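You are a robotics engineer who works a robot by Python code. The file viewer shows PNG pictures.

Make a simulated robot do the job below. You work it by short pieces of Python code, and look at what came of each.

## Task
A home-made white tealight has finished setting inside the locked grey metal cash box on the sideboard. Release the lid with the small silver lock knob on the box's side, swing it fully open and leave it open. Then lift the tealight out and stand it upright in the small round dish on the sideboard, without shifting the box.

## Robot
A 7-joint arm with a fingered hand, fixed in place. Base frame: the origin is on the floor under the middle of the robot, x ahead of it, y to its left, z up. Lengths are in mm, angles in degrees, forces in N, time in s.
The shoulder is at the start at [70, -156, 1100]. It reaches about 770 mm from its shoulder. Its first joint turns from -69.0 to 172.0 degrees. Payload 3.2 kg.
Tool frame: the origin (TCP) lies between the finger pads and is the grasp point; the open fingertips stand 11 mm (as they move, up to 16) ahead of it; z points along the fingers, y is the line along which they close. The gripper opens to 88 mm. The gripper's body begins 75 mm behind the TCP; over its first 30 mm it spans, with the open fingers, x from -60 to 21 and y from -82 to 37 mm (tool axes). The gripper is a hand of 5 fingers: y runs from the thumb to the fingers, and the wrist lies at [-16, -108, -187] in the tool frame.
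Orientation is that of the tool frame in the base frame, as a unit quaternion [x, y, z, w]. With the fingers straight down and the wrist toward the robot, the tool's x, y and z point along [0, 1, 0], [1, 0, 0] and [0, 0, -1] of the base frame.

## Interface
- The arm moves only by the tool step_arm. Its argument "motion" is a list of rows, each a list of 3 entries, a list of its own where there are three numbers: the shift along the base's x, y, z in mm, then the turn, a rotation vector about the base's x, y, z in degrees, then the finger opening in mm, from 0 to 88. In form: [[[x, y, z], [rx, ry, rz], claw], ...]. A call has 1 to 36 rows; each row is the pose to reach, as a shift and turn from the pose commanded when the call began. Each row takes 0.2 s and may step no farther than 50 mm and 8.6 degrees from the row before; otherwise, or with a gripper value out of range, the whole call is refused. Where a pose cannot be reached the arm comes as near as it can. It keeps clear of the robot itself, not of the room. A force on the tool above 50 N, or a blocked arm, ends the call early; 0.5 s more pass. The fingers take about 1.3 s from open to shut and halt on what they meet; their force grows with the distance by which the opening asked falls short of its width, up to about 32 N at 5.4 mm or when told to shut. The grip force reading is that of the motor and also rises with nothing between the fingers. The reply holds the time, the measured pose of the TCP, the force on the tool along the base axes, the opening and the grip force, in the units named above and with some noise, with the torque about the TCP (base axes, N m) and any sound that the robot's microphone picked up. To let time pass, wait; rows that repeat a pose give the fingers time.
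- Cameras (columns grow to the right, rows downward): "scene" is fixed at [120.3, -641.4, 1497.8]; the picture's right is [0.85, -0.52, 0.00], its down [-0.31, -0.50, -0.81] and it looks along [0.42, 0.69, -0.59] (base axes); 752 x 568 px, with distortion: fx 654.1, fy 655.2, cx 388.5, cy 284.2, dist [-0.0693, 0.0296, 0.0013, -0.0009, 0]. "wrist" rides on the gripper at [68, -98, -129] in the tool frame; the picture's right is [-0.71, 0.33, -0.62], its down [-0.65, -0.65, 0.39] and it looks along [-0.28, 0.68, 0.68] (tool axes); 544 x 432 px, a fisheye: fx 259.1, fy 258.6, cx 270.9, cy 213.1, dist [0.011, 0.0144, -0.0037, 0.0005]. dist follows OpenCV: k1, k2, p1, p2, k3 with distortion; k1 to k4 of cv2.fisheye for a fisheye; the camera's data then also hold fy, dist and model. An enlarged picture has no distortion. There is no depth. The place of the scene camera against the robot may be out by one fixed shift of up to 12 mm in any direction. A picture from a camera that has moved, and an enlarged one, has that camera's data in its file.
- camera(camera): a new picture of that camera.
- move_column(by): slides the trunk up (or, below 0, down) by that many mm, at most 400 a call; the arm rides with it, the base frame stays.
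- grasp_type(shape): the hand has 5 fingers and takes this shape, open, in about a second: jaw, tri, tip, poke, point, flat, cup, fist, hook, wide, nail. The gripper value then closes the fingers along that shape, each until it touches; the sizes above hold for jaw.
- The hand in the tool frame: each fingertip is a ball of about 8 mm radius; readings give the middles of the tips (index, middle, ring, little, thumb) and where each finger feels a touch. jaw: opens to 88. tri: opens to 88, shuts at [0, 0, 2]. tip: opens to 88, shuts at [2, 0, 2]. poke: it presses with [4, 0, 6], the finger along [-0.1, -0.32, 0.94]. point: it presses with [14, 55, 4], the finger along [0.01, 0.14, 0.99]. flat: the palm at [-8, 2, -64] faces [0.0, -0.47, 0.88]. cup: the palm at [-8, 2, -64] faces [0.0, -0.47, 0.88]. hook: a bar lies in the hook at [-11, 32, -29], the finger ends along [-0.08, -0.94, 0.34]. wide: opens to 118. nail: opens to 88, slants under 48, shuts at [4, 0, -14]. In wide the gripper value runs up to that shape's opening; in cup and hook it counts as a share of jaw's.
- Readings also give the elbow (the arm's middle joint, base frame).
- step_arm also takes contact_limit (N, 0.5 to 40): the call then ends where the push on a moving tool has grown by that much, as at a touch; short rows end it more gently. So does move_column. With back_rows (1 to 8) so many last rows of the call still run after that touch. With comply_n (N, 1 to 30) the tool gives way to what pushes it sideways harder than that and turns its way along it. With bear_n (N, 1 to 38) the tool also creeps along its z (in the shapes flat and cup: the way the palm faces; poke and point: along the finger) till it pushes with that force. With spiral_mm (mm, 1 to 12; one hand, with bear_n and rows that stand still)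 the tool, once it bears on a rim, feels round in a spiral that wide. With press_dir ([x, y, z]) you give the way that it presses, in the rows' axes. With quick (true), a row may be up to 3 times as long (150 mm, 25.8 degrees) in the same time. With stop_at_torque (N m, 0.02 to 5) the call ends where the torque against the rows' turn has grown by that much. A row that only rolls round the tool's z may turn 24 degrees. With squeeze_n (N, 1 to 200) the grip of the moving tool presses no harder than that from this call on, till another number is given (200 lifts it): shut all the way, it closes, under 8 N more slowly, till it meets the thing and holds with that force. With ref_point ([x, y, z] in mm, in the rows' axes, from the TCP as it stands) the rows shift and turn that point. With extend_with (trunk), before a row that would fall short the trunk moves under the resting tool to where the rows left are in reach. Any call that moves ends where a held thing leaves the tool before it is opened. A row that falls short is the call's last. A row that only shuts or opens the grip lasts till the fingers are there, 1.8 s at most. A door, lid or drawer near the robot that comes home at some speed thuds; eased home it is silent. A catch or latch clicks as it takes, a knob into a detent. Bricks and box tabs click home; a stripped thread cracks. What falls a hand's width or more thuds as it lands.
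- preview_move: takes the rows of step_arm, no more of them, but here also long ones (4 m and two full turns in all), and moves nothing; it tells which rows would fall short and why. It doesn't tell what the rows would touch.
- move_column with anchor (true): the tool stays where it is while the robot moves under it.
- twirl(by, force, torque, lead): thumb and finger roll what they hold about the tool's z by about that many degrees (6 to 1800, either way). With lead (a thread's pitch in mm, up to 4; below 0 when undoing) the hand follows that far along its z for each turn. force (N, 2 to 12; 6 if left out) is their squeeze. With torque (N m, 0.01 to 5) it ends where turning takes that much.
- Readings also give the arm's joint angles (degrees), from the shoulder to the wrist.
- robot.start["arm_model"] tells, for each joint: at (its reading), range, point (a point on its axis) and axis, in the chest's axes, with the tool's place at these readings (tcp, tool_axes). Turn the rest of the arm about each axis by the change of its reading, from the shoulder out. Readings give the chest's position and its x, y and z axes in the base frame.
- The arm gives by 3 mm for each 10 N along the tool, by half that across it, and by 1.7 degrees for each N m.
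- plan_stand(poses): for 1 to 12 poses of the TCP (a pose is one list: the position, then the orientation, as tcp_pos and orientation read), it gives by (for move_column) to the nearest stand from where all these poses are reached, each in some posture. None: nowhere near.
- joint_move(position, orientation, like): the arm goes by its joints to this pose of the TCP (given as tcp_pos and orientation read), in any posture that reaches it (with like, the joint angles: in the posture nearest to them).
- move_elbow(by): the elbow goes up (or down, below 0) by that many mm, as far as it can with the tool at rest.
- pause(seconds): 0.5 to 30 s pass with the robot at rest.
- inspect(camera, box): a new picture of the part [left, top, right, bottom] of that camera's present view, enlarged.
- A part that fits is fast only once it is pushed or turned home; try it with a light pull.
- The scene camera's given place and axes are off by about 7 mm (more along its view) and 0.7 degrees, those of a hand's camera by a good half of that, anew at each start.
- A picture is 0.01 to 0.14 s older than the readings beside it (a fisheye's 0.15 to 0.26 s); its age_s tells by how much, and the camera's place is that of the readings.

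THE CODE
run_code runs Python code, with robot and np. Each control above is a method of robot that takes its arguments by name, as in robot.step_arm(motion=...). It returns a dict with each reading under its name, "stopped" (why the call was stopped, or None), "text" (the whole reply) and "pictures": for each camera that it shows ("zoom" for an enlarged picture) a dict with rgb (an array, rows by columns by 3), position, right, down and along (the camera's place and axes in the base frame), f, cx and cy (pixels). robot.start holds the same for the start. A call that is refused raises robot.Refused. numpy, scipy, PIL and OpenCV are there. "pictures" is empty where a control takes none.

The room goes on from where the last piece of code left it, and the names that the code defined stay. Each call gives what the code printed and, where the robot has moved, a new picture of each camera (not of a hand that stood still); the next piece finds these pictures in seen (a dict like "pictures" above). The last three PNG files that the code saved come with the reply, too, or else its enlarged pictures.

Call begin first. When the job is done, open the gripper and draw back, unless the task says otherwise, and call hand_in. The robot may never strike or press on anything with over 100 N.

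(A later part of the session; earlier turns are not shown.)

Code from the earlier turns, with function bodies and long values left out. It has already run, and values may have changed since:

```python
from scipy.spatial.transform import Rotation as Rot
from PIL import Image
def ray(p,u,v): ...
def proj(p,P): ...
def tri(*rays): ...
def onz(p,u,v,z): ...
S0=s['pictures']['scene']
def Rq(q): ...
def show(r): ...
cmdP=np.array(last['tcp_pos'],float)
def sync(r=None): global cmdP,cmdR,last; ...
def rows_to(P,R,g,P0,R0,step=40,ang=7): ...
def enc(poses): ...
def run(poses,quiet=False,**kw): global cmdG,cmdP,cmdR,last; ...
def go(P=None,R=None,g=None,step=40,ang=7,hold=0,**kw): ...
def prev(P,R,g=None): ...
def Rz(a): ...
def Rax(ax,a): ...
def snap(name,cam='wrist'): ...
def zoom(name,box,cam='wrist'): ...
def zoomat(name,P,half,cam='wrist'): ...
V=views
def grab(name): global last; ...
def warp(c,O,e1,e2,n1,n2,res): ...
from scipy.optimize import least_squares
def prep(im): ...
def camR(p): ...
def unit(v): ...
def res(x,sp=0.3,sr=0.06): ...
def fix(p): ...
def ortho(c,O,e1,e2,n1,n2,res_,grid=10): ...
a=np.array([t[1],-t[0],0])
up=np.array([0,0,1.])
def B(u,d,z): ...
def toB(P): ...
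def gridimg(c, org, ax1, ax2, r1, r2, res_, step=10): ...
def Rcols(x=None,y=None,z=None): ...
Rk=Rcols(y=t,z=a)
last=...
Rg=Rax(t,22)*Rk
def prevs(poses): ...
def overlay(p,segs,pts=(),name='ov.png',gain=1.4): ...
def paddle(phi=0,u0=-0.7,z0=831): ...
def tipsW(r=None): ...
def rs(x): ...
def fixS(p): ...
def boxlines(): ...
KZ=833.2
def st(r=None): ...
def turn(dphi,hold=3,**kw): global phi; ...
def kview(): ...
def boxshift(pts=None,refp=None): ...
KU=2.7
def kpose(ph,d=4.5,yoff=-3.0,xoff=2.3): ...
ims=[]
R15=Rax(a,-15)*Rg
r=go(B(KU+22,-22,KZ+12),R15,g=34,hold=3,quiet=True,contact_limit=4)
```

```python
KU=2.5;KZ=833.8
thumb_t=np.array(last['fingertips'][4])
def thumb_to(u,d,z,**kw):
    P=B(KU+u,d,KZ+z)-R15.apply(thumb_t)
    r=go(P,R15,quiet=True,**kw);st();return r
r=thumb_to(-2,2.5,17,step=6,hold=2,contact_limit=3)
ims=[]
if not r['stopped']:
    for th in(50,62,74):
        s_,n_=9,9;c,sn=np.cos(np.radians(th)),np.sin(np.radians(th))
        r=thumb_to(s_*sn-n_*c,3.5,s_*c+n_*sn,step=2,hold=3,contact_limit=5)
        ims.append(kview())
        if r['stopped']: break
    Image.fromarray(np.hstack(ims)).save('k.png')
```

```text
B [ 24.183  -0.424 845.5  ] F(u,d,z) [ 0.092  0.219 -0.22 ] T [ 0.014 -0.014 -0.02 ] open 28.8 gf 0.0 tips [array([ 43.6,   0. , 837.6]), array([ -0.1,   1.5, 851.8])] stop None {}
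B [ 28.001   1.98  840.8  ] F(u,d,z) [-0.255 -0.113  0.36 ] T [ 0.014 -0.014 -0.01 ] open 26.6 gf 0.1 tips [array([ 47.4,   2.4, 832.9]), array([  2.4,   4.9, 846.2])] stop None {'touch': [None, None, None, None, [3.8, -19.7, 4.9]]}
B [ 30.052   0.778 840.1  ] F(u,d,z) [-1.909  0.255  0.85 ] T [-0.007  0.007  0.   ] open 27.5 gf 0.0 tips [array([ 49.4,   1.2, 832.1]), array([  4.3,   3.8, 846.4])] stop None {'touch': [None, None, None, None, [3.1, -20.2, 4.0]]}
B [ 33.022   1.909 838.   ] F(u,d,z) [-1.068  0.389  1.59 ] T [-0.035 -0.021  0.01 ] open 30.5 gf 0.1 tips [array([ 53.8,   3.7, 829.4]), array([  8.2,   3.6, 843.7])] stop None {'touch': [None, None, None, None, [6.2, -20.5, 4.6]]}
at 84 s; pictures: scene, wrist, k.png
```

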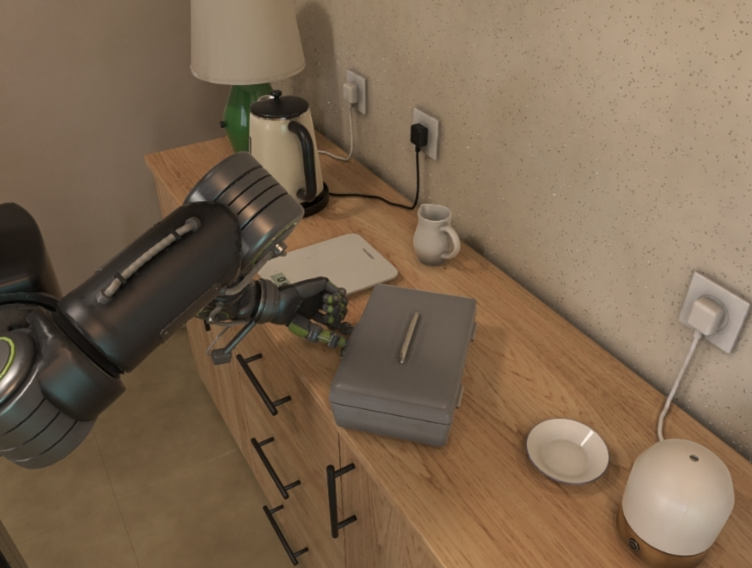

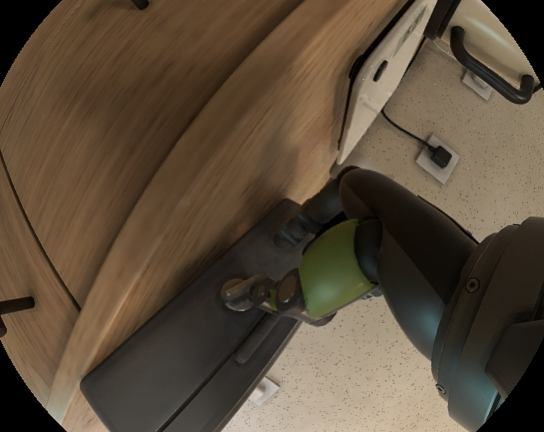

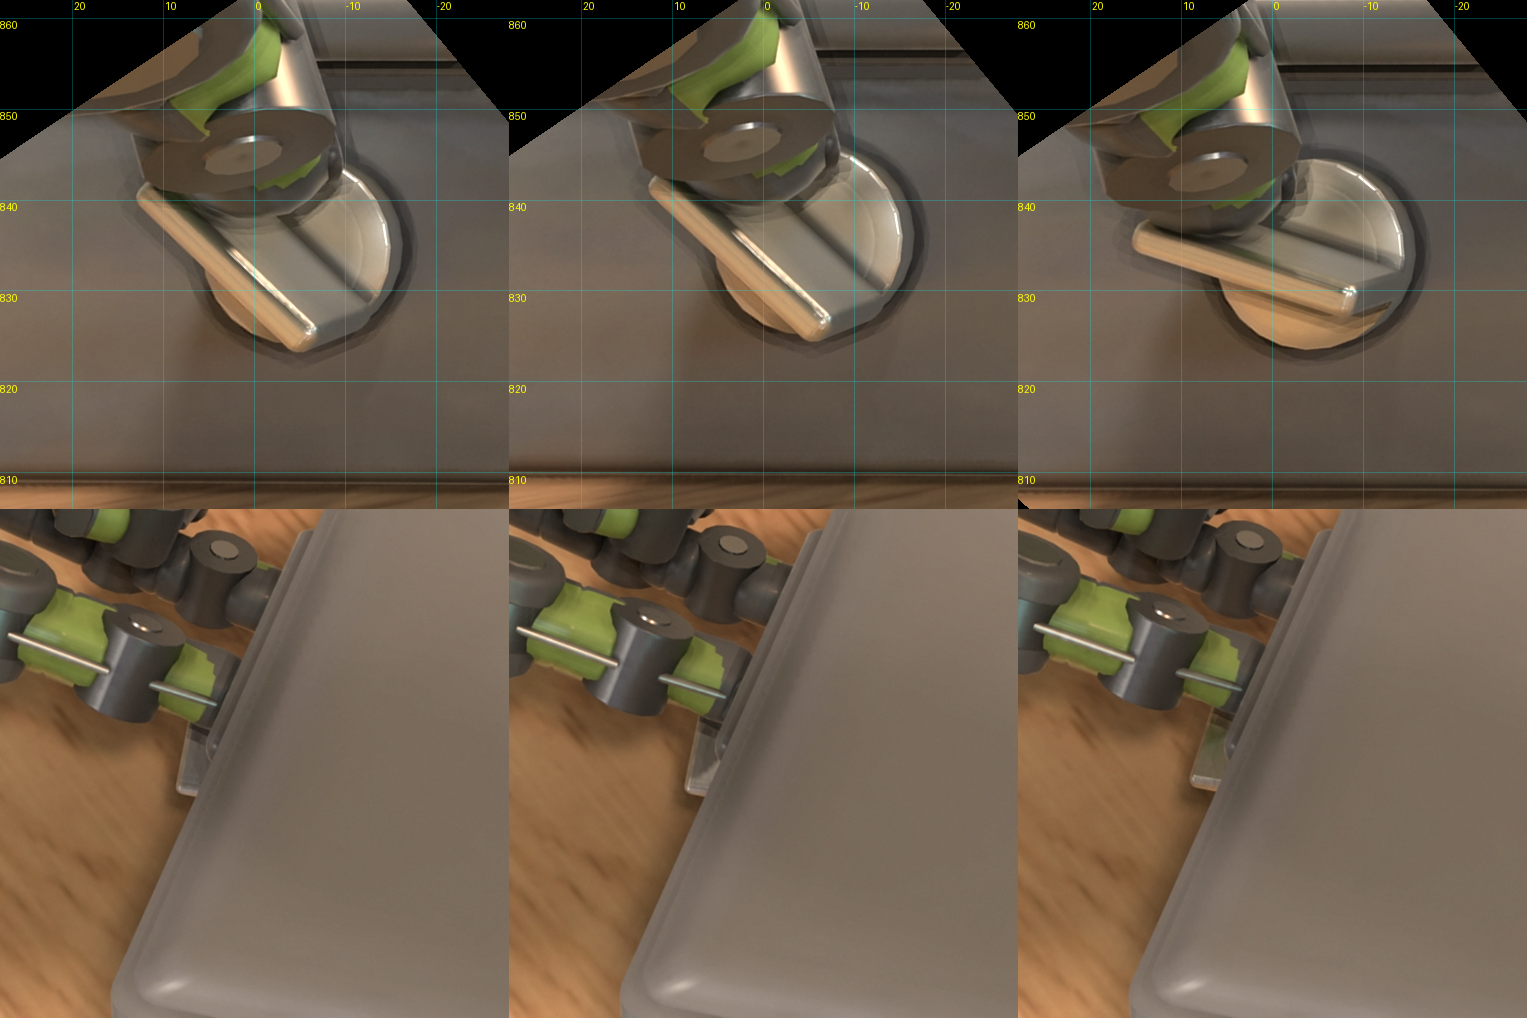

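```python
ims=[]
for u,z in((8,9),(8.8,7),(9,5.5)):
    r=thumb_to(u,3.5,z,step=2,hold=3,contact_limit=5)
    ims.append(kview())
    if r['stopped'] or r['mean force'][2]>4: break
Image.fromarray(np.hstack(ims)).save('k.png')
```

```text
B [ 34.436   1.768 837.   ] F(u,d,z) [-0.233  0.078  1.03 ] T [-0.028 -0.042  0.   ] open 29.5 gf 0.0 tips [array([ 55.2,   3.6, 828.4]), array([  9.6,   3.4, 842.7])] stop None {'touch': [None, None, None, None, [7.0, -23.0, 5.4]], 'heard': 'click'}
B [ 35.285   1.626 834.6  ] F(u,d,z) [ 0.247 -0.46   2.79 ] T [-0.035 -0.092  0.   ] open 30.6 gf 0.0 tips [array([ 56.4,   2.2, 826.1]), array([ 10.2,   3.1, 840.9])] stop None {'touch': [None, None, None, None, [5.9, -23.9, 4.3]]}
B [ 34.86    1.344 834.6  ] F(u,d,z) [ 0.127 -1.061  4.55 ] T [-0.007 -0.12  -0.01 ] open 31.3 gf 0.0 tips [array([ 56. ,   2. , 826.1]), array([  8.5,   3.3, 841.9])] stop None {'touch': [None, None, None, None, [5.7, -24.6, 4.2]]}
at 88 s; pictures: scene, wrist, k.png
```

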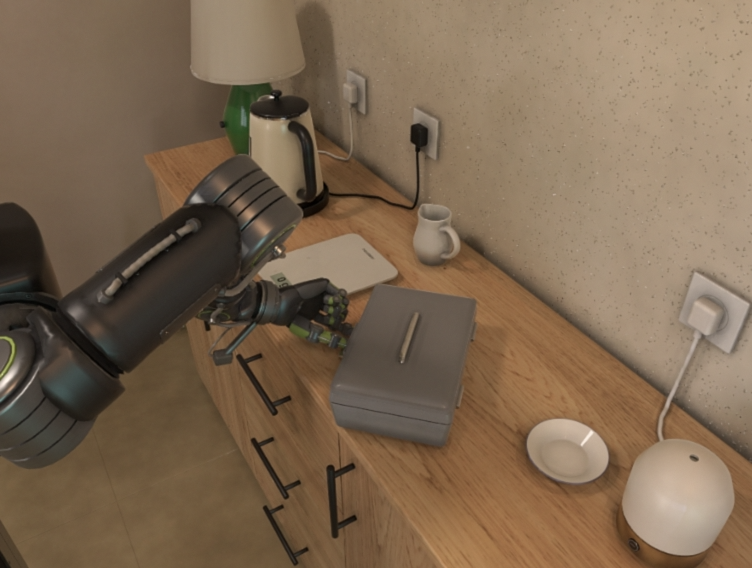

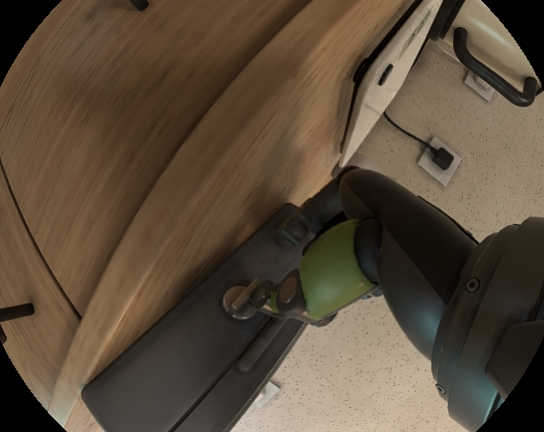

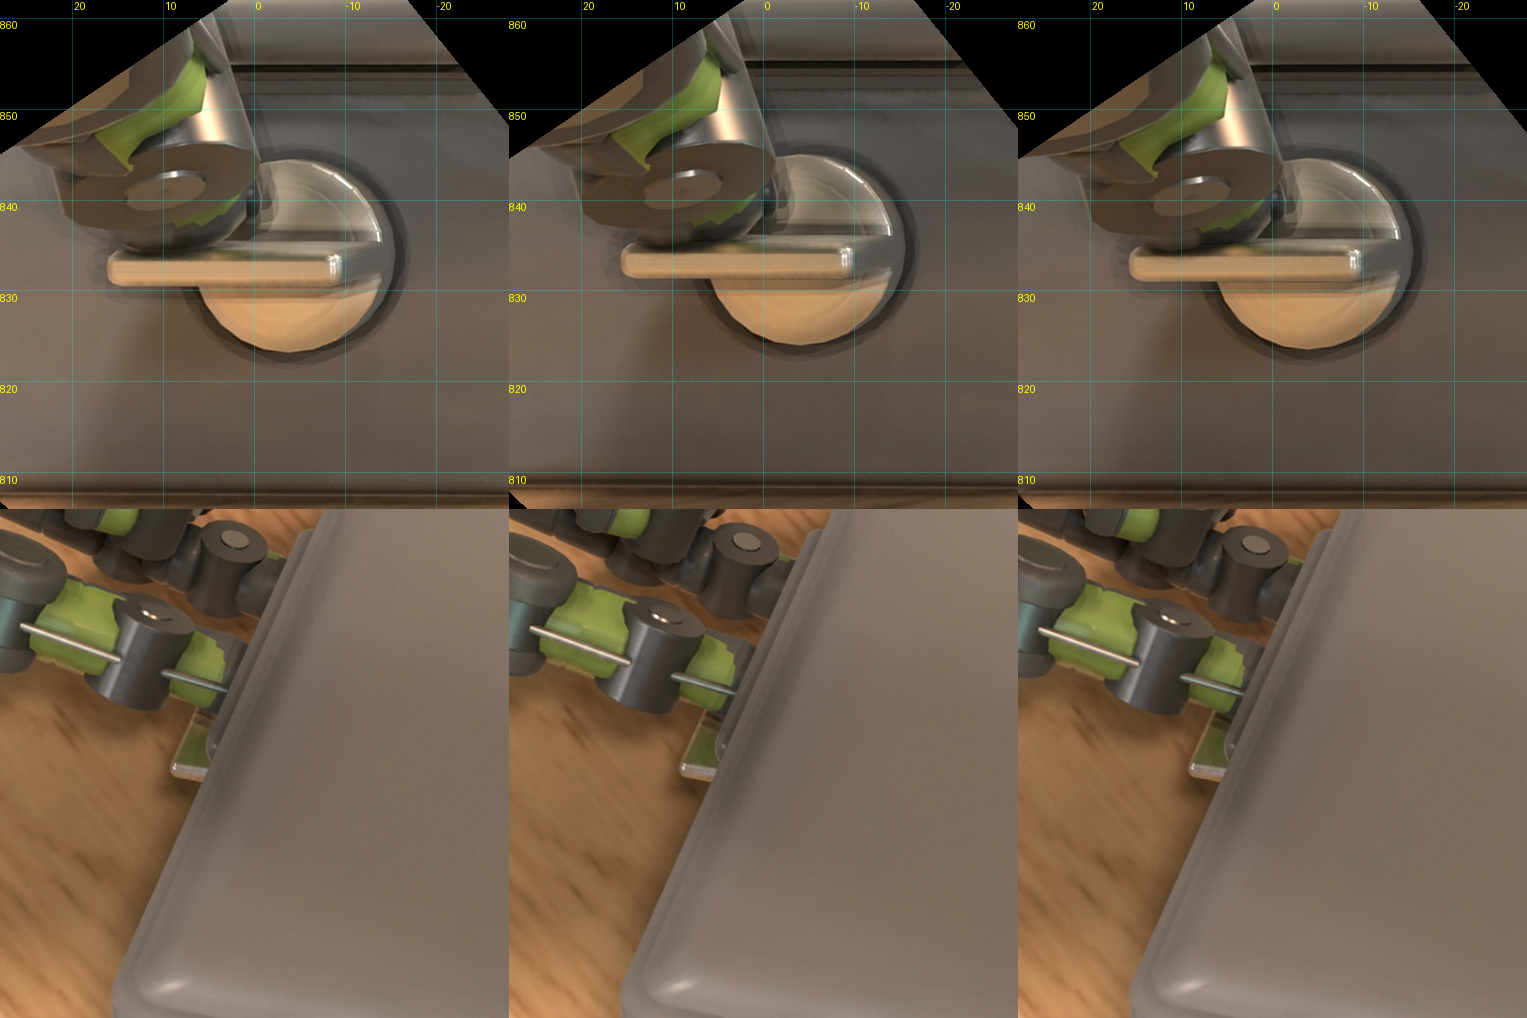

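```python
thumb_to(8.5,2,13,step=3)
thumb_to(8.5,-35,16,step=10)
r=go(B(20,-55,880),R15,hold=2)
zoomat('L',B(0,15,850),70)
p=fixS(zoom('hinge',[430,300,500,430],'scene'))
p2=fixS(zoom('dish',[510,395,630,505],'scene'))
```

```text
B [ 34.578   0.778 839.5  ] F(u,d,z) [0.566 0.141 0.3  ] T [ 0.028 -0.014  0.01 ] open 32.0 gf 0.0 tips [array([ 55.7,   1.4, 831. ]), array([ 10.5,   1.3, 843.2])] stop None {}
B [ 34.931 -36.487 844.1  ] F(u,d,z) [-0.354 -0.071  0.1  ] T [-0.021 -0.035  0.02 ] open 30.0 gf 0.0 tips [array([ 56. , -35.9, 835.6]), array([  9.6, -33.2, 850.2])] stop None {}
t 91.1 stop None pos [432.7, 74.3, 879.9] q [0.247, 0.789, -0.313, 0.468] F [-0.3, 0.5, 0.9] T [0.01, 0.02, 0.02] open 30.0 gf 0.1
  J [116.8, -10.3, 55.7, 110.6, 54.0, 88.8, -129.8] elbow [291.5, -87.3, 1193.2]
   {'mean force': [-0.49, -0.35, 0.22], "joints allow a turn about the tool's z of": [40.0, -30.0]}
at 91 s; pictures: scene, wrist, 225_zoom.png, 226_zoom.png, 227_zoom.png
```

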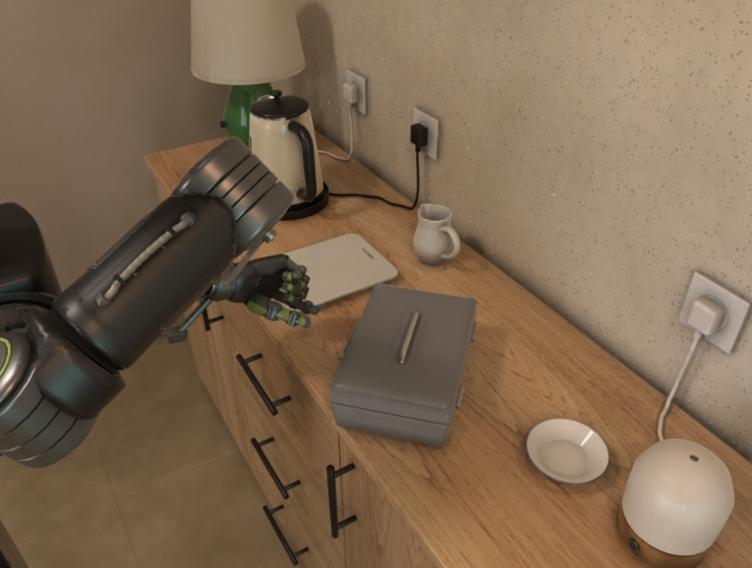

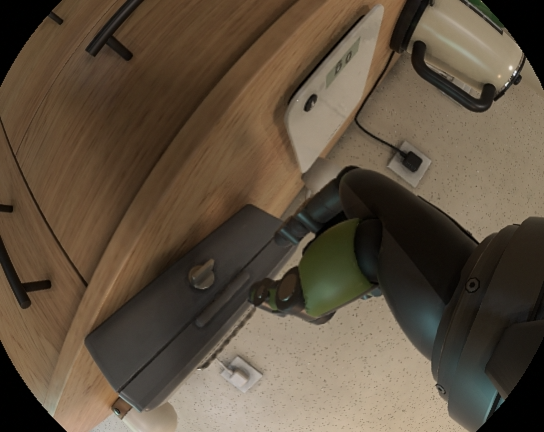

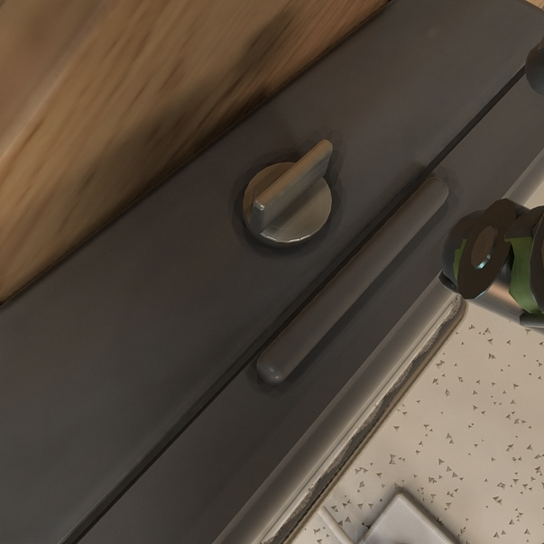

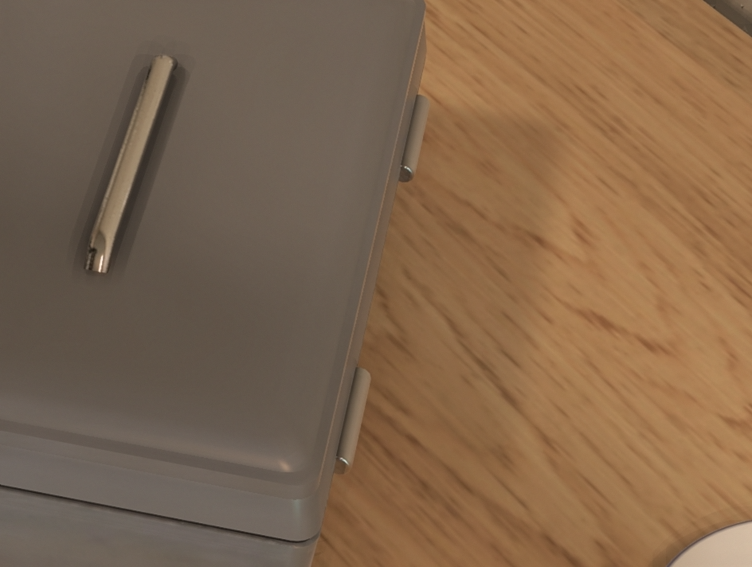

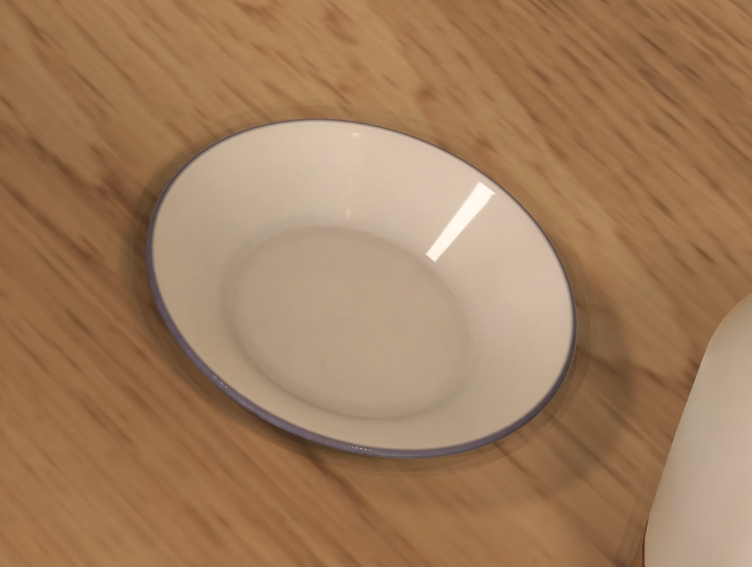

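```python
K0=B(2.4,0,0);ang=44.15
t=np.array([np.cos(np.radians(ang)),np.sin(np.radians(ang)),0]);a=np.array([t[1],-t[0],0])
for n,uv in dict(h1near=(405,175),h1far=(423,100),h2near=(342,465),h2far=(363,373),seam=(312,541),seam2=(0,486)).items():
    print(n,[toB(onz(p,*uv,z)).round(1) for z in(854,858)])
def circfit(P):
    A_=np.c_[2*P[:,0],2*P[:,1],np.ones(len(P))];x=np.linalg.lstsq(A_,(P[:,:2]**2).sum(1),rcond=None)[0]
    r_=np.sqrt(x[2]+x[0]**2+x[1]**2);return x[:2],r_,np.std(np.linalg.norm(P[:,:2]-x[:2],axis=1))
rim=[(149,250),(200,152),(310,120),(420,139),(520,205),(576,315),(535,412),(400,454),(290,427),(195,355)]
flo=[(228,300),(262,243),(325,227),(410,252),(470,335),(440,397),(370,417),(275,380)]
for z in(815,820,825): print('rim',z,circfit(np.array([onz(p2,*uv,z) for uv in rim])))
for z in(803,805,807): print('floor',z,circfit(np.array([onz(p2,*uv,z) for uv in flo])))
for n,uv in dict(lipnear=(271,371),lipfar=(438,186)).items():
    o,d=ray(fix(V['L']),*uv);print(n,[toB(o+d*((dd-toB(o)[1])/(d@a))).round(1) for dd in(13,15,17)])
print('diffuser top',onz(fixS(S0),694,458,940),onz(fixS(S0),694,458,920),'base',onz(fixS(S0),622,535,803))
ims=[gridimg(dict(z=[fix(V['L'])]),B(0,dd,0),t,up,(60,-60),(900,800),0.16) for dd in(13,19)]
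Image.fromarray(np.hstack(ims)).save('f.png')
```

```text
h1near [array([ 49. , 190.2, 854. ]), array([ 44.4, 190.6, 858. ])]
h1far [array([ 90.9, 190.7, 854. ]), array([ 85.9, 191. , 858. ])]
h2near [array([-89.6, 190.8, 854. ]), array([-93.4, 191.1, 858. ])]
h2far [array([-49. , 190.9, 854. ]), array([-53. , 191.3, 858. ])]
seam [array([-122.,  187.,  854.]), array([-125.6,  187.4,  858. ])]
seam2 [array([-124. ,   91.7,  854. ]), array([-127.6,   92.7,  858. ])]
rim 815 (array([ 632.463, -285.085]), np.float64(54.580891374692655), np.float64(0.2678343332311317))
rim 820 (array([ 628.775, -287.661]), np.float64(54.18190142470369), np.float64(0.26587644642261843))
rim 825 (array([ 625.087, -290.238]), np.float64(53.782911474713686), np.float64(0.26391855961409616))
floor 803 (array([ 628.984, -287.191]), np.float64(30.902501122240572), np.float64(0.2078628978285921))
floor 805 (array([ 627.545, -288.198]), np.float64(30.813699338634255), np.float64(0.20726558060823796))
floor 807 (array([ 626.105, -289.204]), np.float64(30.724897555025322), np.float64(0.20666826338787417))
lipnear [array([-33.8,  13. , 861.3]), array([-33.4,  15. , 861.1]), array([-32.9,  17. , 860.8])]
lipfar [array([ 31.5,  13. , 860.5]), array([ 32.6,  15. , 860.2]), array([ 33.6,  17. , 860. ])]
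diffuser top [ 649.092 -432.022  940.   ] [ 667.739 -424.67   920.   ] base [ 605.044 -409.886  803.   ]
at 91 s; pictures: f.png
```

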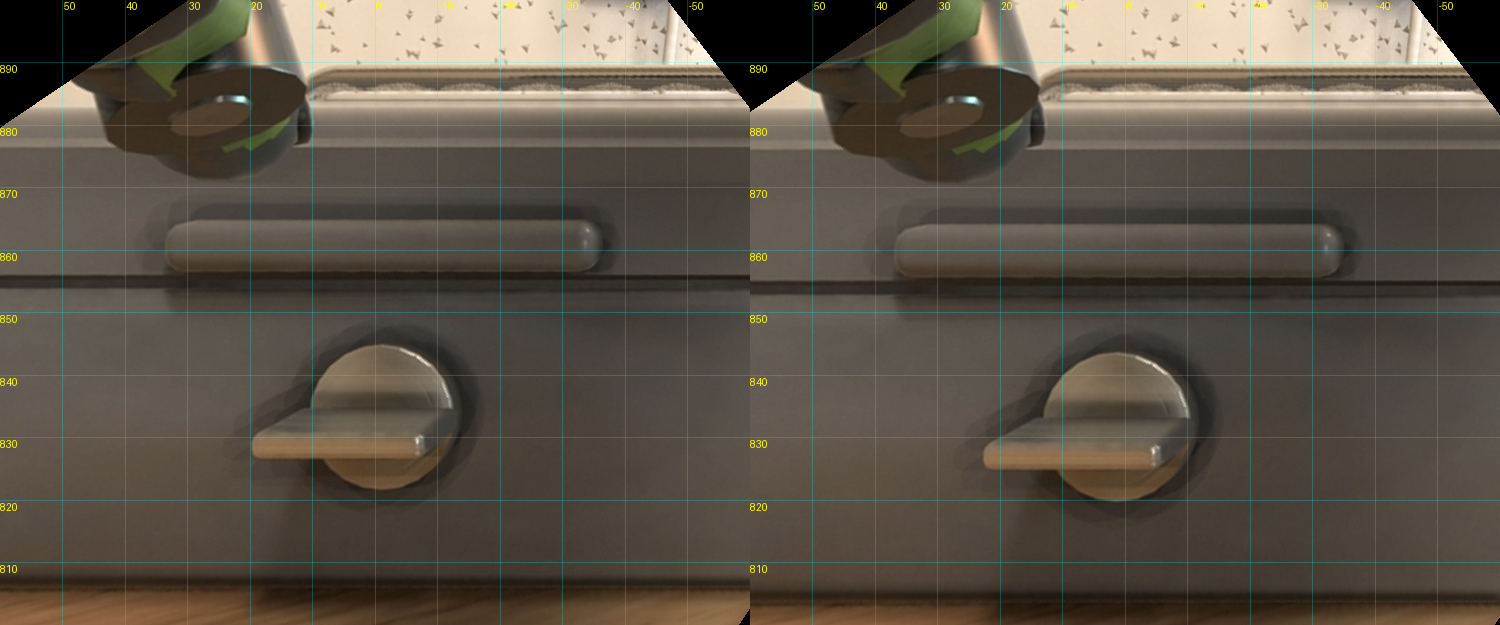

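```python
HD,HZ=190.5,854.0
def Lp(al,u,r_,h):
    c,s_=np.cos(np.radians(al)),np.sin(np.radians(al))
    return B(u,HD-r_*c+h*s_,HZ+r_*s_+h*c)
def toL(P,al):
    b=toB(P);c,s_=np.cos(np.radians(al)),np.sin(np.radians(al));dd,dz=b[1]-HD,b[2]-HZ
    return np.array([b[0],-dd*c+dz*s_,dd*s_+dz*c])
Rb=Rcols(y=up,z=a)
def Rh(be,ps): return Rz(ps)*Rax(t,be)*Rb
# arm model
AM=robot.start['arm_model']
def fk(q):
    R=Rot.identity();T=np.zeros(3);pts=[]
    for i in range(7):
        p_=np.array(AM['point'][i]);Ri=Rax(AM['axis'][i],q[i]-AM['at'][i])
        pts.append(R.apply(p_)+T)
        T=T+R.apply(p_-Ri.apply(p_));R=R*Ri
    return R.apply(AM['tcp'])+T,R*Rot.from_matrix(np.array(AM['tool_axes']).T),np.array(pts)
print(fk(last['joint angles'])[0]+last['chest position'],last['tcp_pos'])
RG=np.array(AM['range'])
def iks(P,R,cz=1099,n=30,seed=0):
    rng=np.random.default_rng(seed);out=[]
    def f(q):
        p_,r_,_=fk(q);return np.r_[p_+[0,0,cz]-P,(r_*R.inv()).as_rotvec(degrees=True)*5]
    for k in range(n):
        q0=np.clip(np.array(last['joint angles'])+rng.normal(0,40,7),RG[:,0]+1,RG[:,1]-1)
        s_=least_squares(f,q0,bounds=(RG[:,0],RG[:,1]),max_nfev=40)
        if s_.cost<0.5: out.append(s_.x)
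    return out
for be,ps in((30,0),(30,20),(30,35),(35,30)):
    thumb=np.array([0,-28,2.5])
    def pose(al,be,ps,r_=180,h=-6):
        R=Rh(be,ps);return Lp(al,-22,r_,h)-R.apply(thumb),R,40
    print(be,ps)
    prevs([(B(0,-60,960),R15,40),(B(-30,-60,960),Rh(be,ps),40),pose(0,be,ps,220),pose(0,be,ps)]+[pose(al,be+(95-be)*al/110,ps*max(0,1-al/80),165) for al in range(10,121,10)])
```

```text
[433.952  75.255 880.421] [432.7, 74.3, 879.9]
30 0
would fall short: row 2, 3, 4, 5 (row 2: the arm would meet the robot's body; short by 14.0 mm and 51.0 degrees; another posture of the arm reaches the last pose; with extend_with the robot looks for a place from which the rows are in reach)
fingertips at the last pose, as now bent (base frame): [[667.0, -217.0, 991.0], [647.0, -214.0, 1036.0], [633.0, -225.0, 1044.0], [622.0, -234.0, 1050.0], [632.0, -184.0, 999.0]]
30 20
would fall short: row 2, 3, 4 (row 2: the arm would meet the robot's body; short by 8.0 mm and 26.0 degrees; another posture of the arm reaches the last pose; with extend_with the robot looks for a place from which the rows are in reach)
fingertips at the last pose, as now bent (base frame): [[667.0, -217.0, 991.0], [647.0, -214.0, 1036.0], [633.0, -225.0, 1044.0], [622.0, -234.0, 1050.0], [632.0, -184.0, 999.0]]
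30 35
would fall short: row 2, 3 (row 2: the arm would meet the robot's body; short by 3.0 mm and 9.0 degrees; another posture of the arm reaches the last pose; with extend_with the robot looks for a place from which the rows are in reach)
fingertips at the last pose, as now bent (base frame): [[667.0, -217.0, 991.0], [647.0, -214.0, 1036.0], [633.0, -225.0, 1044.0], [622.0, -234.0, 1050.0], [632.0, -184.0, 999.0]]
35 30
would fall short: row 3 (row 3: the arm would meet the robot's body; short by 96.0 mm and 2.0 degrees; another posture of the arm reaches the last pose; with extend_with the robot looks for a place from which the rows are in reach)
fingertips at the last pose, as now bent (base frame): [[667.0, -217.0, 991.0], [647.0, -214.0, 1037.0], [632.0, -225.0, 1044.0], [622.0, -234.0, 1051.0], [632.0, -184.0, 999.0]]
at 91 s; pictures: scene, wrist
```

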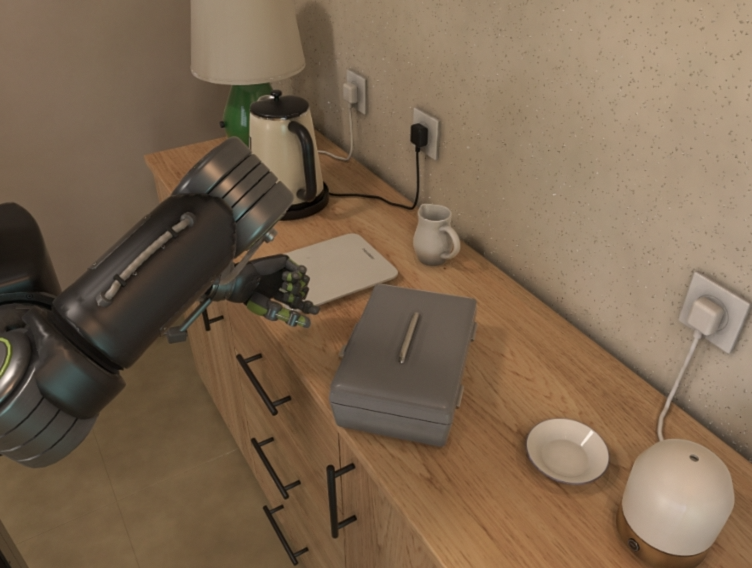

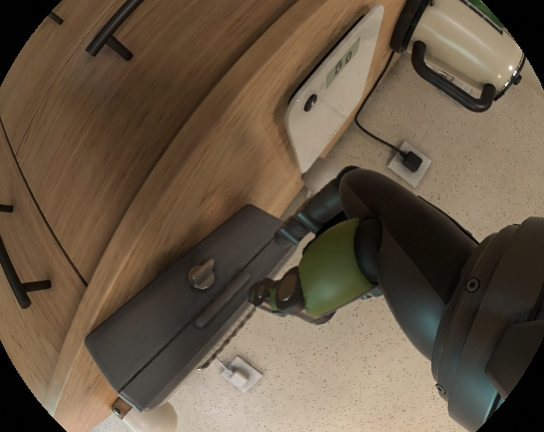

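```python
def bestik(P,R,cz,q0=None):
    mid=RG.mean(1);hw=(RG[:,1]-RG[:,0])/2
    def f(q):
        p_,r_,_=fk(q);return np.r_[p_+[0,0,cz]-P,(r_*R.inv()).as_rotvec(degrees=True)*5,2*((q-mid)/hw)**3]
    outs=[]
    for q0 in ([q0] if q0 is not None else [np.array(last['joint angles']),np.array([100,10,60,110,100,90,-20.]),np.array([40,20,60,110,100,90,-20.])]):
        s_=least_squares(f,np.clip(q0,RG[:,0]+1,RG[:,1]-1),bounds=(RG[:,0],RG[:,1]),max_nfev=60);outs.append(s_)
    s_=min(outs,key=lambda s_:s_.cost);pts=fk(s_.x)[2]+[0,0,cz]
    return s_.x.round(0),round(float(np.linalg.norm(s_.fun[:6])),1),pts[3].round(0),pts[5].round(0)
for be,ps in((30,0),(30,25),(30,45),(20,45),(40,30)):
    R=Rh(be,ps);P=Lp(0,-22,190,-6)-R.apply(thumb)
    for cz in(1200,1100,950,850): print(be,ps,cz,*bestik(P,R,cz))
```

```text
30 0 1200 [ 81. -23.  28.  72.  53. 115. -24.] 35.6 [ 286.  -46. 1139.] [306. 123. 888.]
30 0 1100 [108. -23.  36.  95.  68. 115. -22.] 31.3 [ 288.  -43. 1149.] [299. 124. 895.]
30 0 950 [138. -21.  49. 106.  80. 115. -33.] 0.0 [ 234.  -46. 1104.] [291. 144. 874.]
30 0 850 [152. -12.  55. 108.  80. 113. -48.] 0.0 [ 194.  -80. 1054.] [291. 144. 874.]
30 25 1200 [ 85. -23.  22.  89.  38. 115. -16.] 4.6 [ 291.  -49. 1154.] [251.  65. 876.]
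30 25 1100 [110. -23.  32. 110.  49. 115. -15.] 0.1 [ 289.  -46. 1153.] [249.  67. 874.]
30 25 950 [141.  -8.  49. 128.  55. 108. -29.] 0.0 [ 238. -100. 1127.] [249.  67. 874.]
30 25 850 [152.   8.  58. 130.  55. 105. -48.] 0.0 [ 201. -166. 1063.] [249.  67. 874.]
30 45 1200 [ 38.  33.  79. 100. -63.  89. -65.] 0.1 [ 202. -267. 1020.] [241.  -4. 874.]
30 45 1100 [ 67.  35.  62. 121. -43. 102. -69.] 0.1 [ 265. -278. 1003.] [241.  -4. 874.]
30 45 950 [131.  17.  45. 141.  14. 106. -43.] 0.0 [ 267. -211. 1094.] [241.  -4. 874.]
30 45 850 [128.  39.  68. 144.  16.  98. -70.] 0.0 [ 241. -291.  971.] [241.  -4. 874.]
20 45 1200 [ 28.  30.  87.  91. -80.  89. -61.] 0.1 [ 175. -255.  996.] [239.  -4. 838.]
20 45 1100 [ 42.  38.  81. 115. -69.  93. -75.] 0.1 [ 208. -288.  940.] [239.  -4. 838.]
20 45 950 [134.   0.  37. 138.  18. 115. -27.] 0.0 [ 263. -140. 1108.] [239.  -4. 838.]
20 45 850 [ 90.  43.  87. 144. -20. 102. -92.] 1.4 [ 271. -305.  849.] [240.  -3. 838.]
40 30 1200 [ 67.  14.  54. 100. -15. 113. -52.] 0.2 [ 289. -195. 1087.] [252.  47. 909.]
40 30 1100 [110.  -7.  38. 119.  34. 110. -24.] 0.0 [ 307. -109. 1163.] [252.  47. 909.]
40 30 950 [142.   5.  51. 133.  50.  99. -37.] 0.0 [ 238. -154. 1135.] [252.  47. 909.]
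40 30 850 [146.  21.  64. 132.  52.  99. -59.] 0.0 [ 213. -222. 1044.] [252.  47. 909.]
at 91 s; pictures: none, as the robot has not moved
```

```python
r=go(B(0,-60,1000),Rax(t,45)*Rk,g=40)
r=robot.grasp_type(shape='jaw');last=r;cmdG=88
r=go(g=40,hold=1,quiet=True);print(r['fingertips'])
r=robot.move_column(by=-130,anchor=True);sync(r);show(r);print(r['chest position'])
thumb=np.array(r['fingertips'][4])
def pose(al,be,ps,r_=180,h=-6,g=40):
    R=Rh(be,ps);return Lp(al,-22,r_,h)-R.apply(thumb),R,g
for be,ps in((30,25),(30,35),(30,45),(35,35),(25,40)):
    print(be,ps)
    prevs([(B(-30,-50,980),Rh(60,ps),40),(B(-30,-40,920),Rh(be,ps),40),pose(0,be,ps,205),pose(0,be,ps)]+[pose(al,be+(95-be)*al/110,ps*max(0,1-al/80),165) for al in range(10,121,10)])
```

```text
t 92.4 stop None pos [417.3, 70.5, 1001.5] q [0.354, 0.854, -0.142, 0.353] F [0.5, -0.3, -0.4] T [0.0, -0.02, 0.01] open 37.9 gf 0.0
  J [126.9, 18.6, 75.1, 126.8, 62.4, 83.0, -127.9] elbow [268.3, -208.1, 1238.4]
   {"joints allow a turn about the tool's z of": [70.0, -30.0]}
[[7.5, 25.8, 2.7], [-9.2, 27.9, 3.5], [-27.6, 27.7, 0.1], [-43.9, 28.1, -13.8], [-0.6, -28.6, 1.6]]
t 97.4 stop None pos [417.0, 69.3, 1001.7] q [0.354, 0.853, -0.143, 0.355] F [0.2, -0.7, 0.0] T [-0.02, 0.03, -0.03] open 38.2 gf 0.0
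  J [135.5, 22.4, 88.2, 115.4, 78.8, 87.3, -146.5] elbow [238.0, -226.1, 1143.0]
[-0.1, -0.4, 971.0]
30 25
would fall short: row 16 (row 16: the arm is stretched; short by 17.0 mm and 3.0 degrees; the last pose is in reach with the trunk moved by 50.0 mm; with extend_with the robot looks for a place from which the rows are in reach)
fingertips at the last pose, as now bent (base frame): [[674.0, -215.0, 987.0], [662.0, -228.0, 987.0], [649.0, -241.0, 990.0], [639.0, -254.0, 1002.0], [631.0, -182.0, 998.0]]
30 35
would fall short: row 16 (row 16: the arm is stretched; short by 18.0 mm and 3.0 degrees; the last pose is in reach with the trunk moved by 50.0 mm; with extend_with the robot looks for a place from which the rows are in reach)
fingertips at the last pose, as now bent (base frame): [[674.0, -215.0, 987.0], [662.0, -228.0, 987.0], [649.0, -241.0, 990.0], [639.0, -254.0, 1002.0], [631.0, -182.0, 998.0]]
30 45
would fall short: row 2, 3, 16 (row 2: joint 4 at its end (1 is at the shoulder); short by 36.0 mm and 19.0 degrees; the last pose is in reach with the trunk moved by 50.0 mm; with extend_with the robot looks for a place from which the rows are in reach)
fingertips at the last pose, as now bent (base frame): [[674.0, -215.0, 987.0], [662.0, -228.0, 987.0], [649.0, -241.0, 990.0], [639.0, -254.0, 1002.0], [631.0, -182.0, 998.0]]
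35 35
would fall short: row 16 (row 16: the arm is stretched; short by 17.0 mm and 3.0 degrees; the last pose is in reach with the trunk moved by 50.0 mm; with extend_with the robot looks for a place from which the rows are in reach)
fingertips at the last pose, as now bent (base frame): [[674.0, -215.0, 987.0], [662.0, -228.0, 987.0], [649.0, -241.0, 990.0], [639.0, -254.0, 1003.0], [631.0, -182.0, 998.0]]
25 40
would fall short: row 16 (row 16: the arm is stretched; short by 18.0 mm and 4.0 degrees; the last pose is in reach with the trunk moved by 50.0 mm; with extend_with the robot looks for a place from which the rows are in reach)
fingertips at the last pose, as now bent (base frame): [[674.0, -215.0, 986.0], [662.0, -228.0, 986.0], [649.0, -241.0, 989.0], [639.0, -254.0, 1002.0], [631.0, -182.0, 998.0]]
at 97 s; pictures: scene, wrist
```

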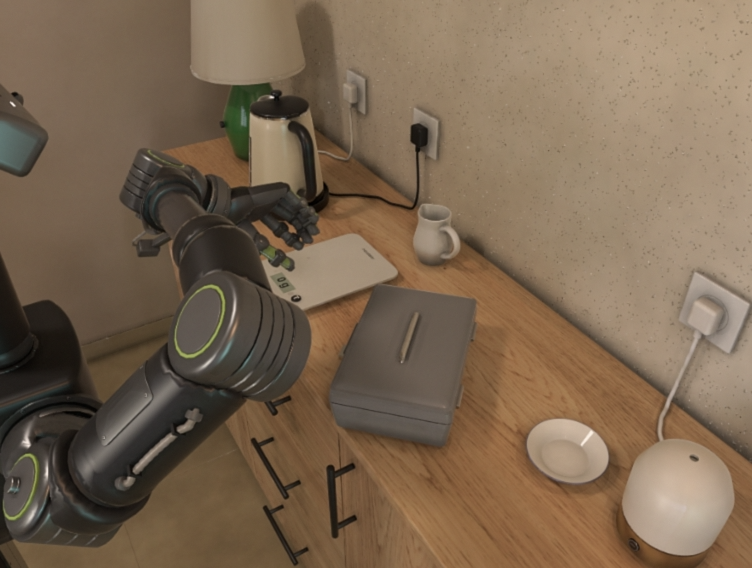

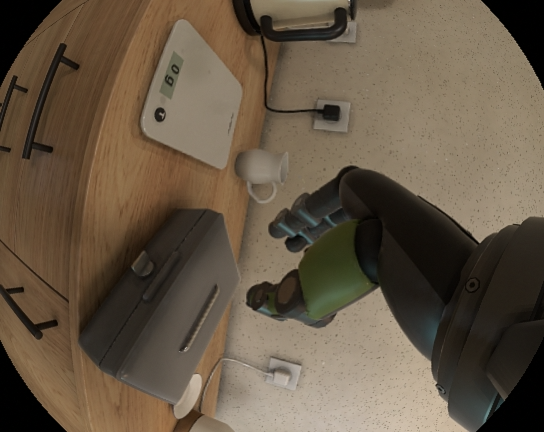

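```python
BE,PS=30,27
r=go(B(-30,-50,980),Rh(60,PS),40)
if not r['stopped']: r=go(B(-30,-40,920),Rh(BE,PS),40)
if not r['stopped']: r=go(*pose(0,BE,PS,208,-8,46),step=15,hold=2,contact_limit=4)
def stL(al,r=None):
    r=r or last
    F=np.array(r.get('mean force',r['force']));T=tipsW(r)
    print('al',al,'thumb',toL(T[4],al).round(1),'idx',toL(T[0],al).round(1),'ring',toL(T[2],al).round(1),'F(u,d,z)',np.array([F@t,F@a,F[2]]).round(1),'stop',r['stopped'],{k:v for k,v in r.items() if k in('touch','heard')})
stL(0);print(r['fingertips'],[toL(q,0).round(0) for q in tipsW()])
zoomat('L',B(-20,10,855),70)
zoom('h',[250,290,400,420],'scene');
```

```text
t 100.0 stop None pos [403.8, 40.2, 978.9] q [0.787, 0.56, 0.154, 0.209] F [1.0, -0.1, -0.2] T [-0.01, 0.03, 0.01] open 38.2 gf 0.0
  J [146.1, 18.1, 78.0, 125.2, 79.2, 99.8, -62.8] elbow [209.4, -208.6, 1168.6]
   {"joints allow a turn about the tool's z of": [270.0, -80.0]}
t 101.6 stop None pos [409.5, 34.1, 918.8] q [0.707, 0.502, 0.291, 0.403] F [-0.8, -0.5, 0.9] T [0.01, -0.01, 0.03] open 38.2 gf 0.0
  J [150.8, -11.6, 59.6, 131.5, 66.9, 108.1, -28.2] elbow [201.2, -85.4, 1172.8]
   {"joints allow a turn about the tool's z of": [10.0, -30.0]}
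t 104.7 stop None pos [443.1, 18.9, 870.4] q [0.707, 0.501, 0.292, 0.405] F [-0.5, -0.4, 0.3] T [-0.01, 0.0, 0.0] open 45.1 gf 0.0
  J [139.5, -14.4, 48.8, 127.1, 57.8, 108.6, -23.4] elbow [235.7, -71.4, 1136.7]
   {'mean force': [-0.68, 0.11, 0.24], "joints allow a turn about the tool's z of": [20.0, -40.0]}
al 0 thumb [-22.4 210.6 -11.6] idx [ -1.3 185.4  42.6] ring [-34.2 170.7  42.2] F(u,d,z) [-0.4 -0.6  0.2] stop None {}
[[8.2, 31.7, 2.5], [-10.1, 30.0, 3.3], [-27.8, 30.8, 1.2], [-44.1, 30.1, -12.7], [0.3, -31.2, 2.0]] [array([ -1., 185.,  43.]), array([-18., 177.,  41.]), array([-34., 171.,  42.]), array([-54., 174.,  48.]), array([-22., 211., -12.])]
at 105 s; pictures: scene, wrist, 248_zoom.png, 249_zoom.png
```

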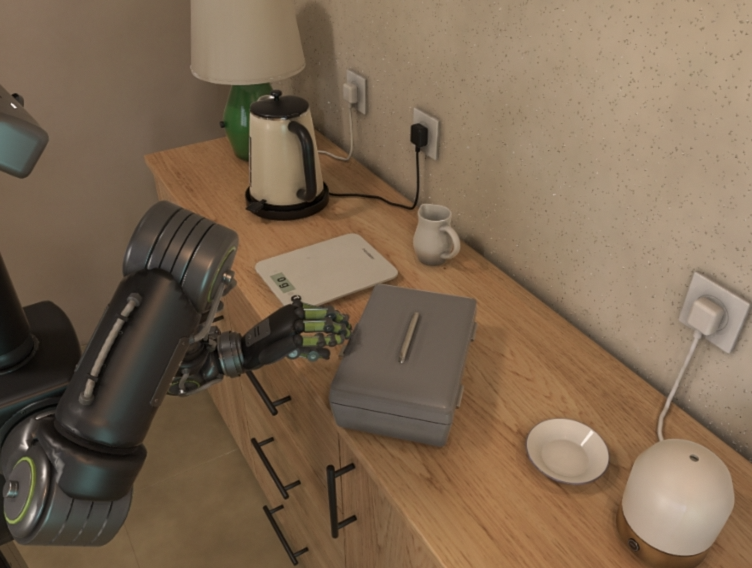

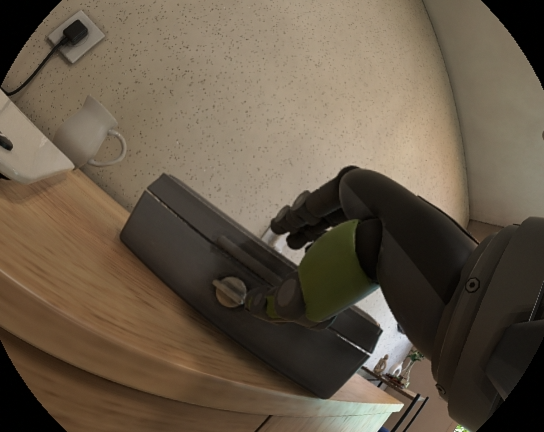

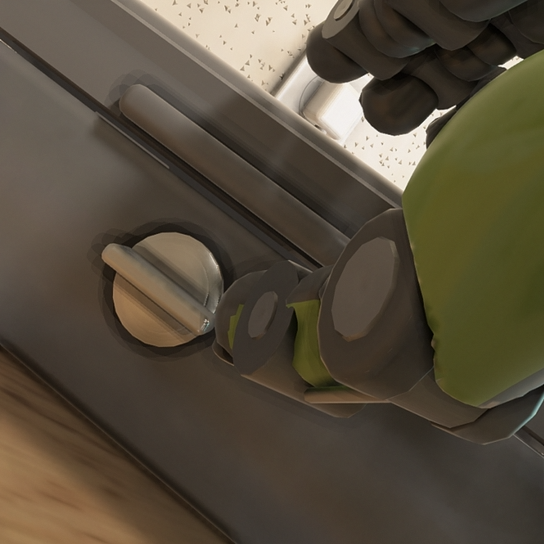

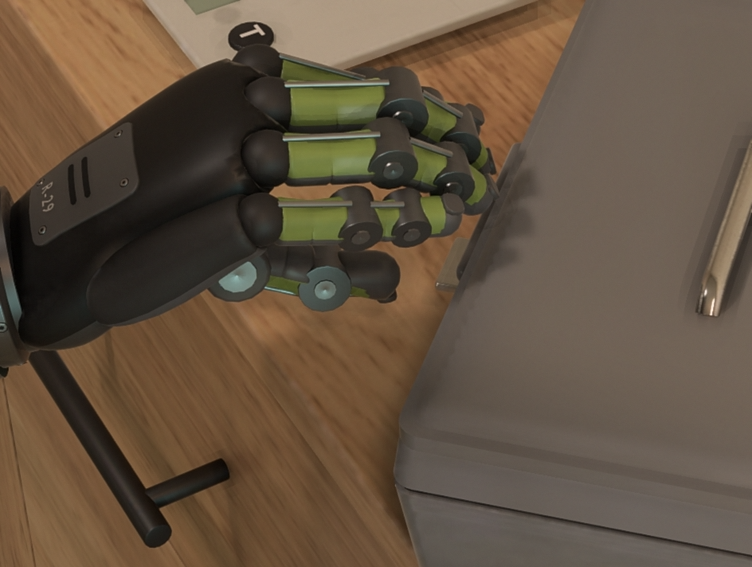

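```python
thumb=np.array(last['fingertips'][4])
def pose(al,be,ps,r_=180,h=-6,g=46,u=-24):
    R=Rh(be,ps);return Lp(al,u,r_,h)-R.apply(thumb),R,g
r=go(*pose(0,BE,PS,186,-9.5),step=6,hold=2,contact_limit=2.5,quiet=True);stL(0)
if not r['stopped']:
    r=go(*pose(0,BE,PS,180.5,-9.5),step=1.5,hold=3,contact_limit=2,quiet=True);stL(0)
zoomat('L',B(-20,10,855),60)
zoom('h',[250,290,400,420],'scene');
```

```text
al 0 thumb [-23.8 187.9 -10.7] idx [ -2.7 162.7  43.5] ring [-35.6 147.9  43.1] F(u,d,z) [ 0.1 -0.3 -0. ] stop None {}
al 0 thumb [-24.5 181.9 -10.7] idx [ -3.4 156.7  43.5] ring [-36.3 141.9  43.1] F(u,d,z) [-0.1 -0.1 -0.3] stop None {}
at 108 s; pictures: scene, wrist, 254_zoom.png, 255_zoom.png
```

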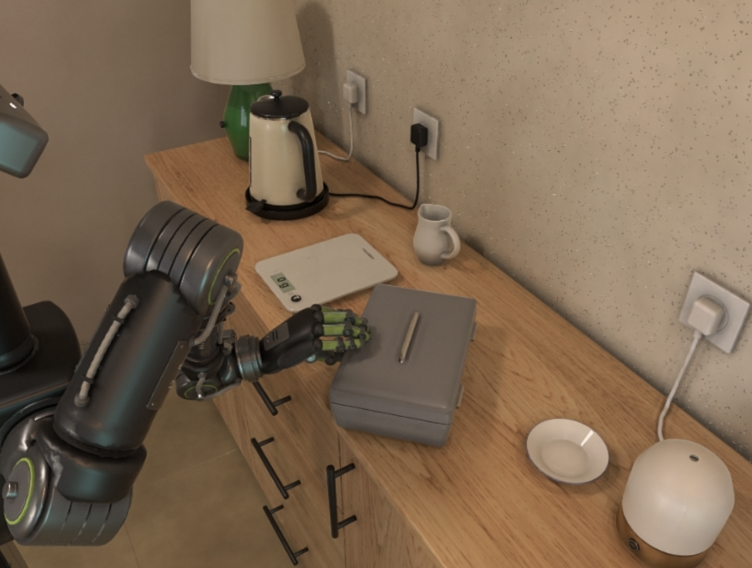

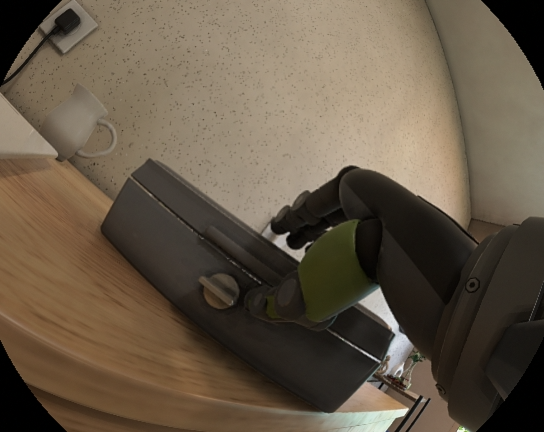

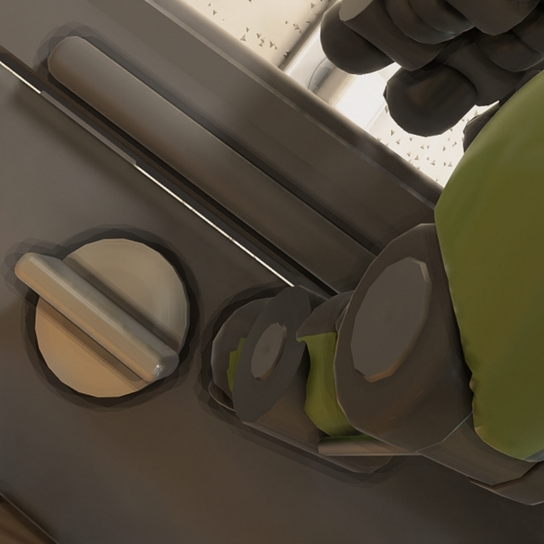

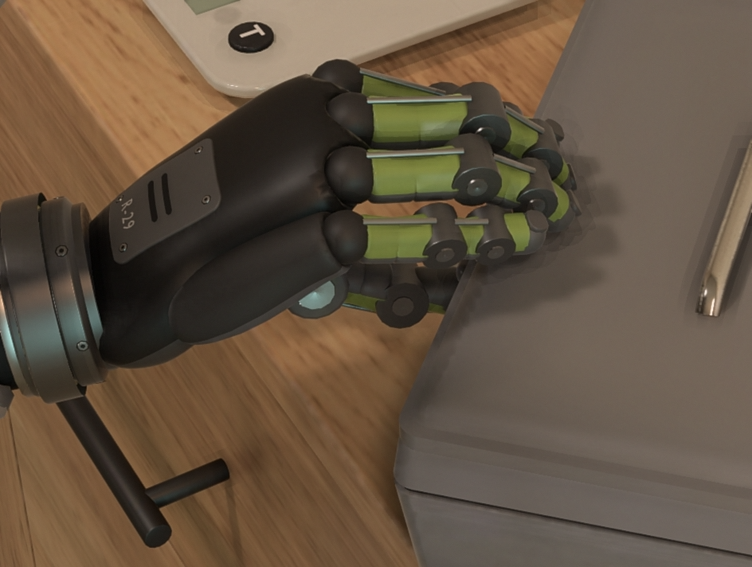

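```python
for al,r_ in((1,179.3),(2.5,179.3),(4.5,179)):
    r=go(*pose(al,BE,PS,r_,-8),step=2,hold=3,contact_limit=4,quiet=True);stL(al)
    if r['stopped']: break
zoomat('L',B(-20,10,865),60)
zoom('h',[300,280,500,460],'scene');
```

```text
al 1 thumb [-23.4 179.7  -8.4] idx [ -2.3 155.2  46.2] ring [-35.2 140.5  46. ] F(u,d,z) [ 0.1 -0.1  0. ] stop None {}
al 2.5 thumb [-24.7 180.  -10.4] idx [ -3.2 156.7  46.5] ring [-36.  141.9  46.8] F(u,d,z) [ 0.2 -0.8 -1.8] stop None {'touch': [None, None, None, None, [-0.8, -26.7, 1.5]]}
al 4.5 thumb [-24.4 179.8  -9.4] idx [ -2.8 158.8  46.5] ring [-35.7 144.   47.2] F(u,d,z) [-0.1 -1.4 -2.6] stop None {'touch': [None, None, None, None, [-1.2, -24.0, 0.6]]}
at 113 s; pictures: scene, wrist, 261_zoom.png, 262_zoom.png
```

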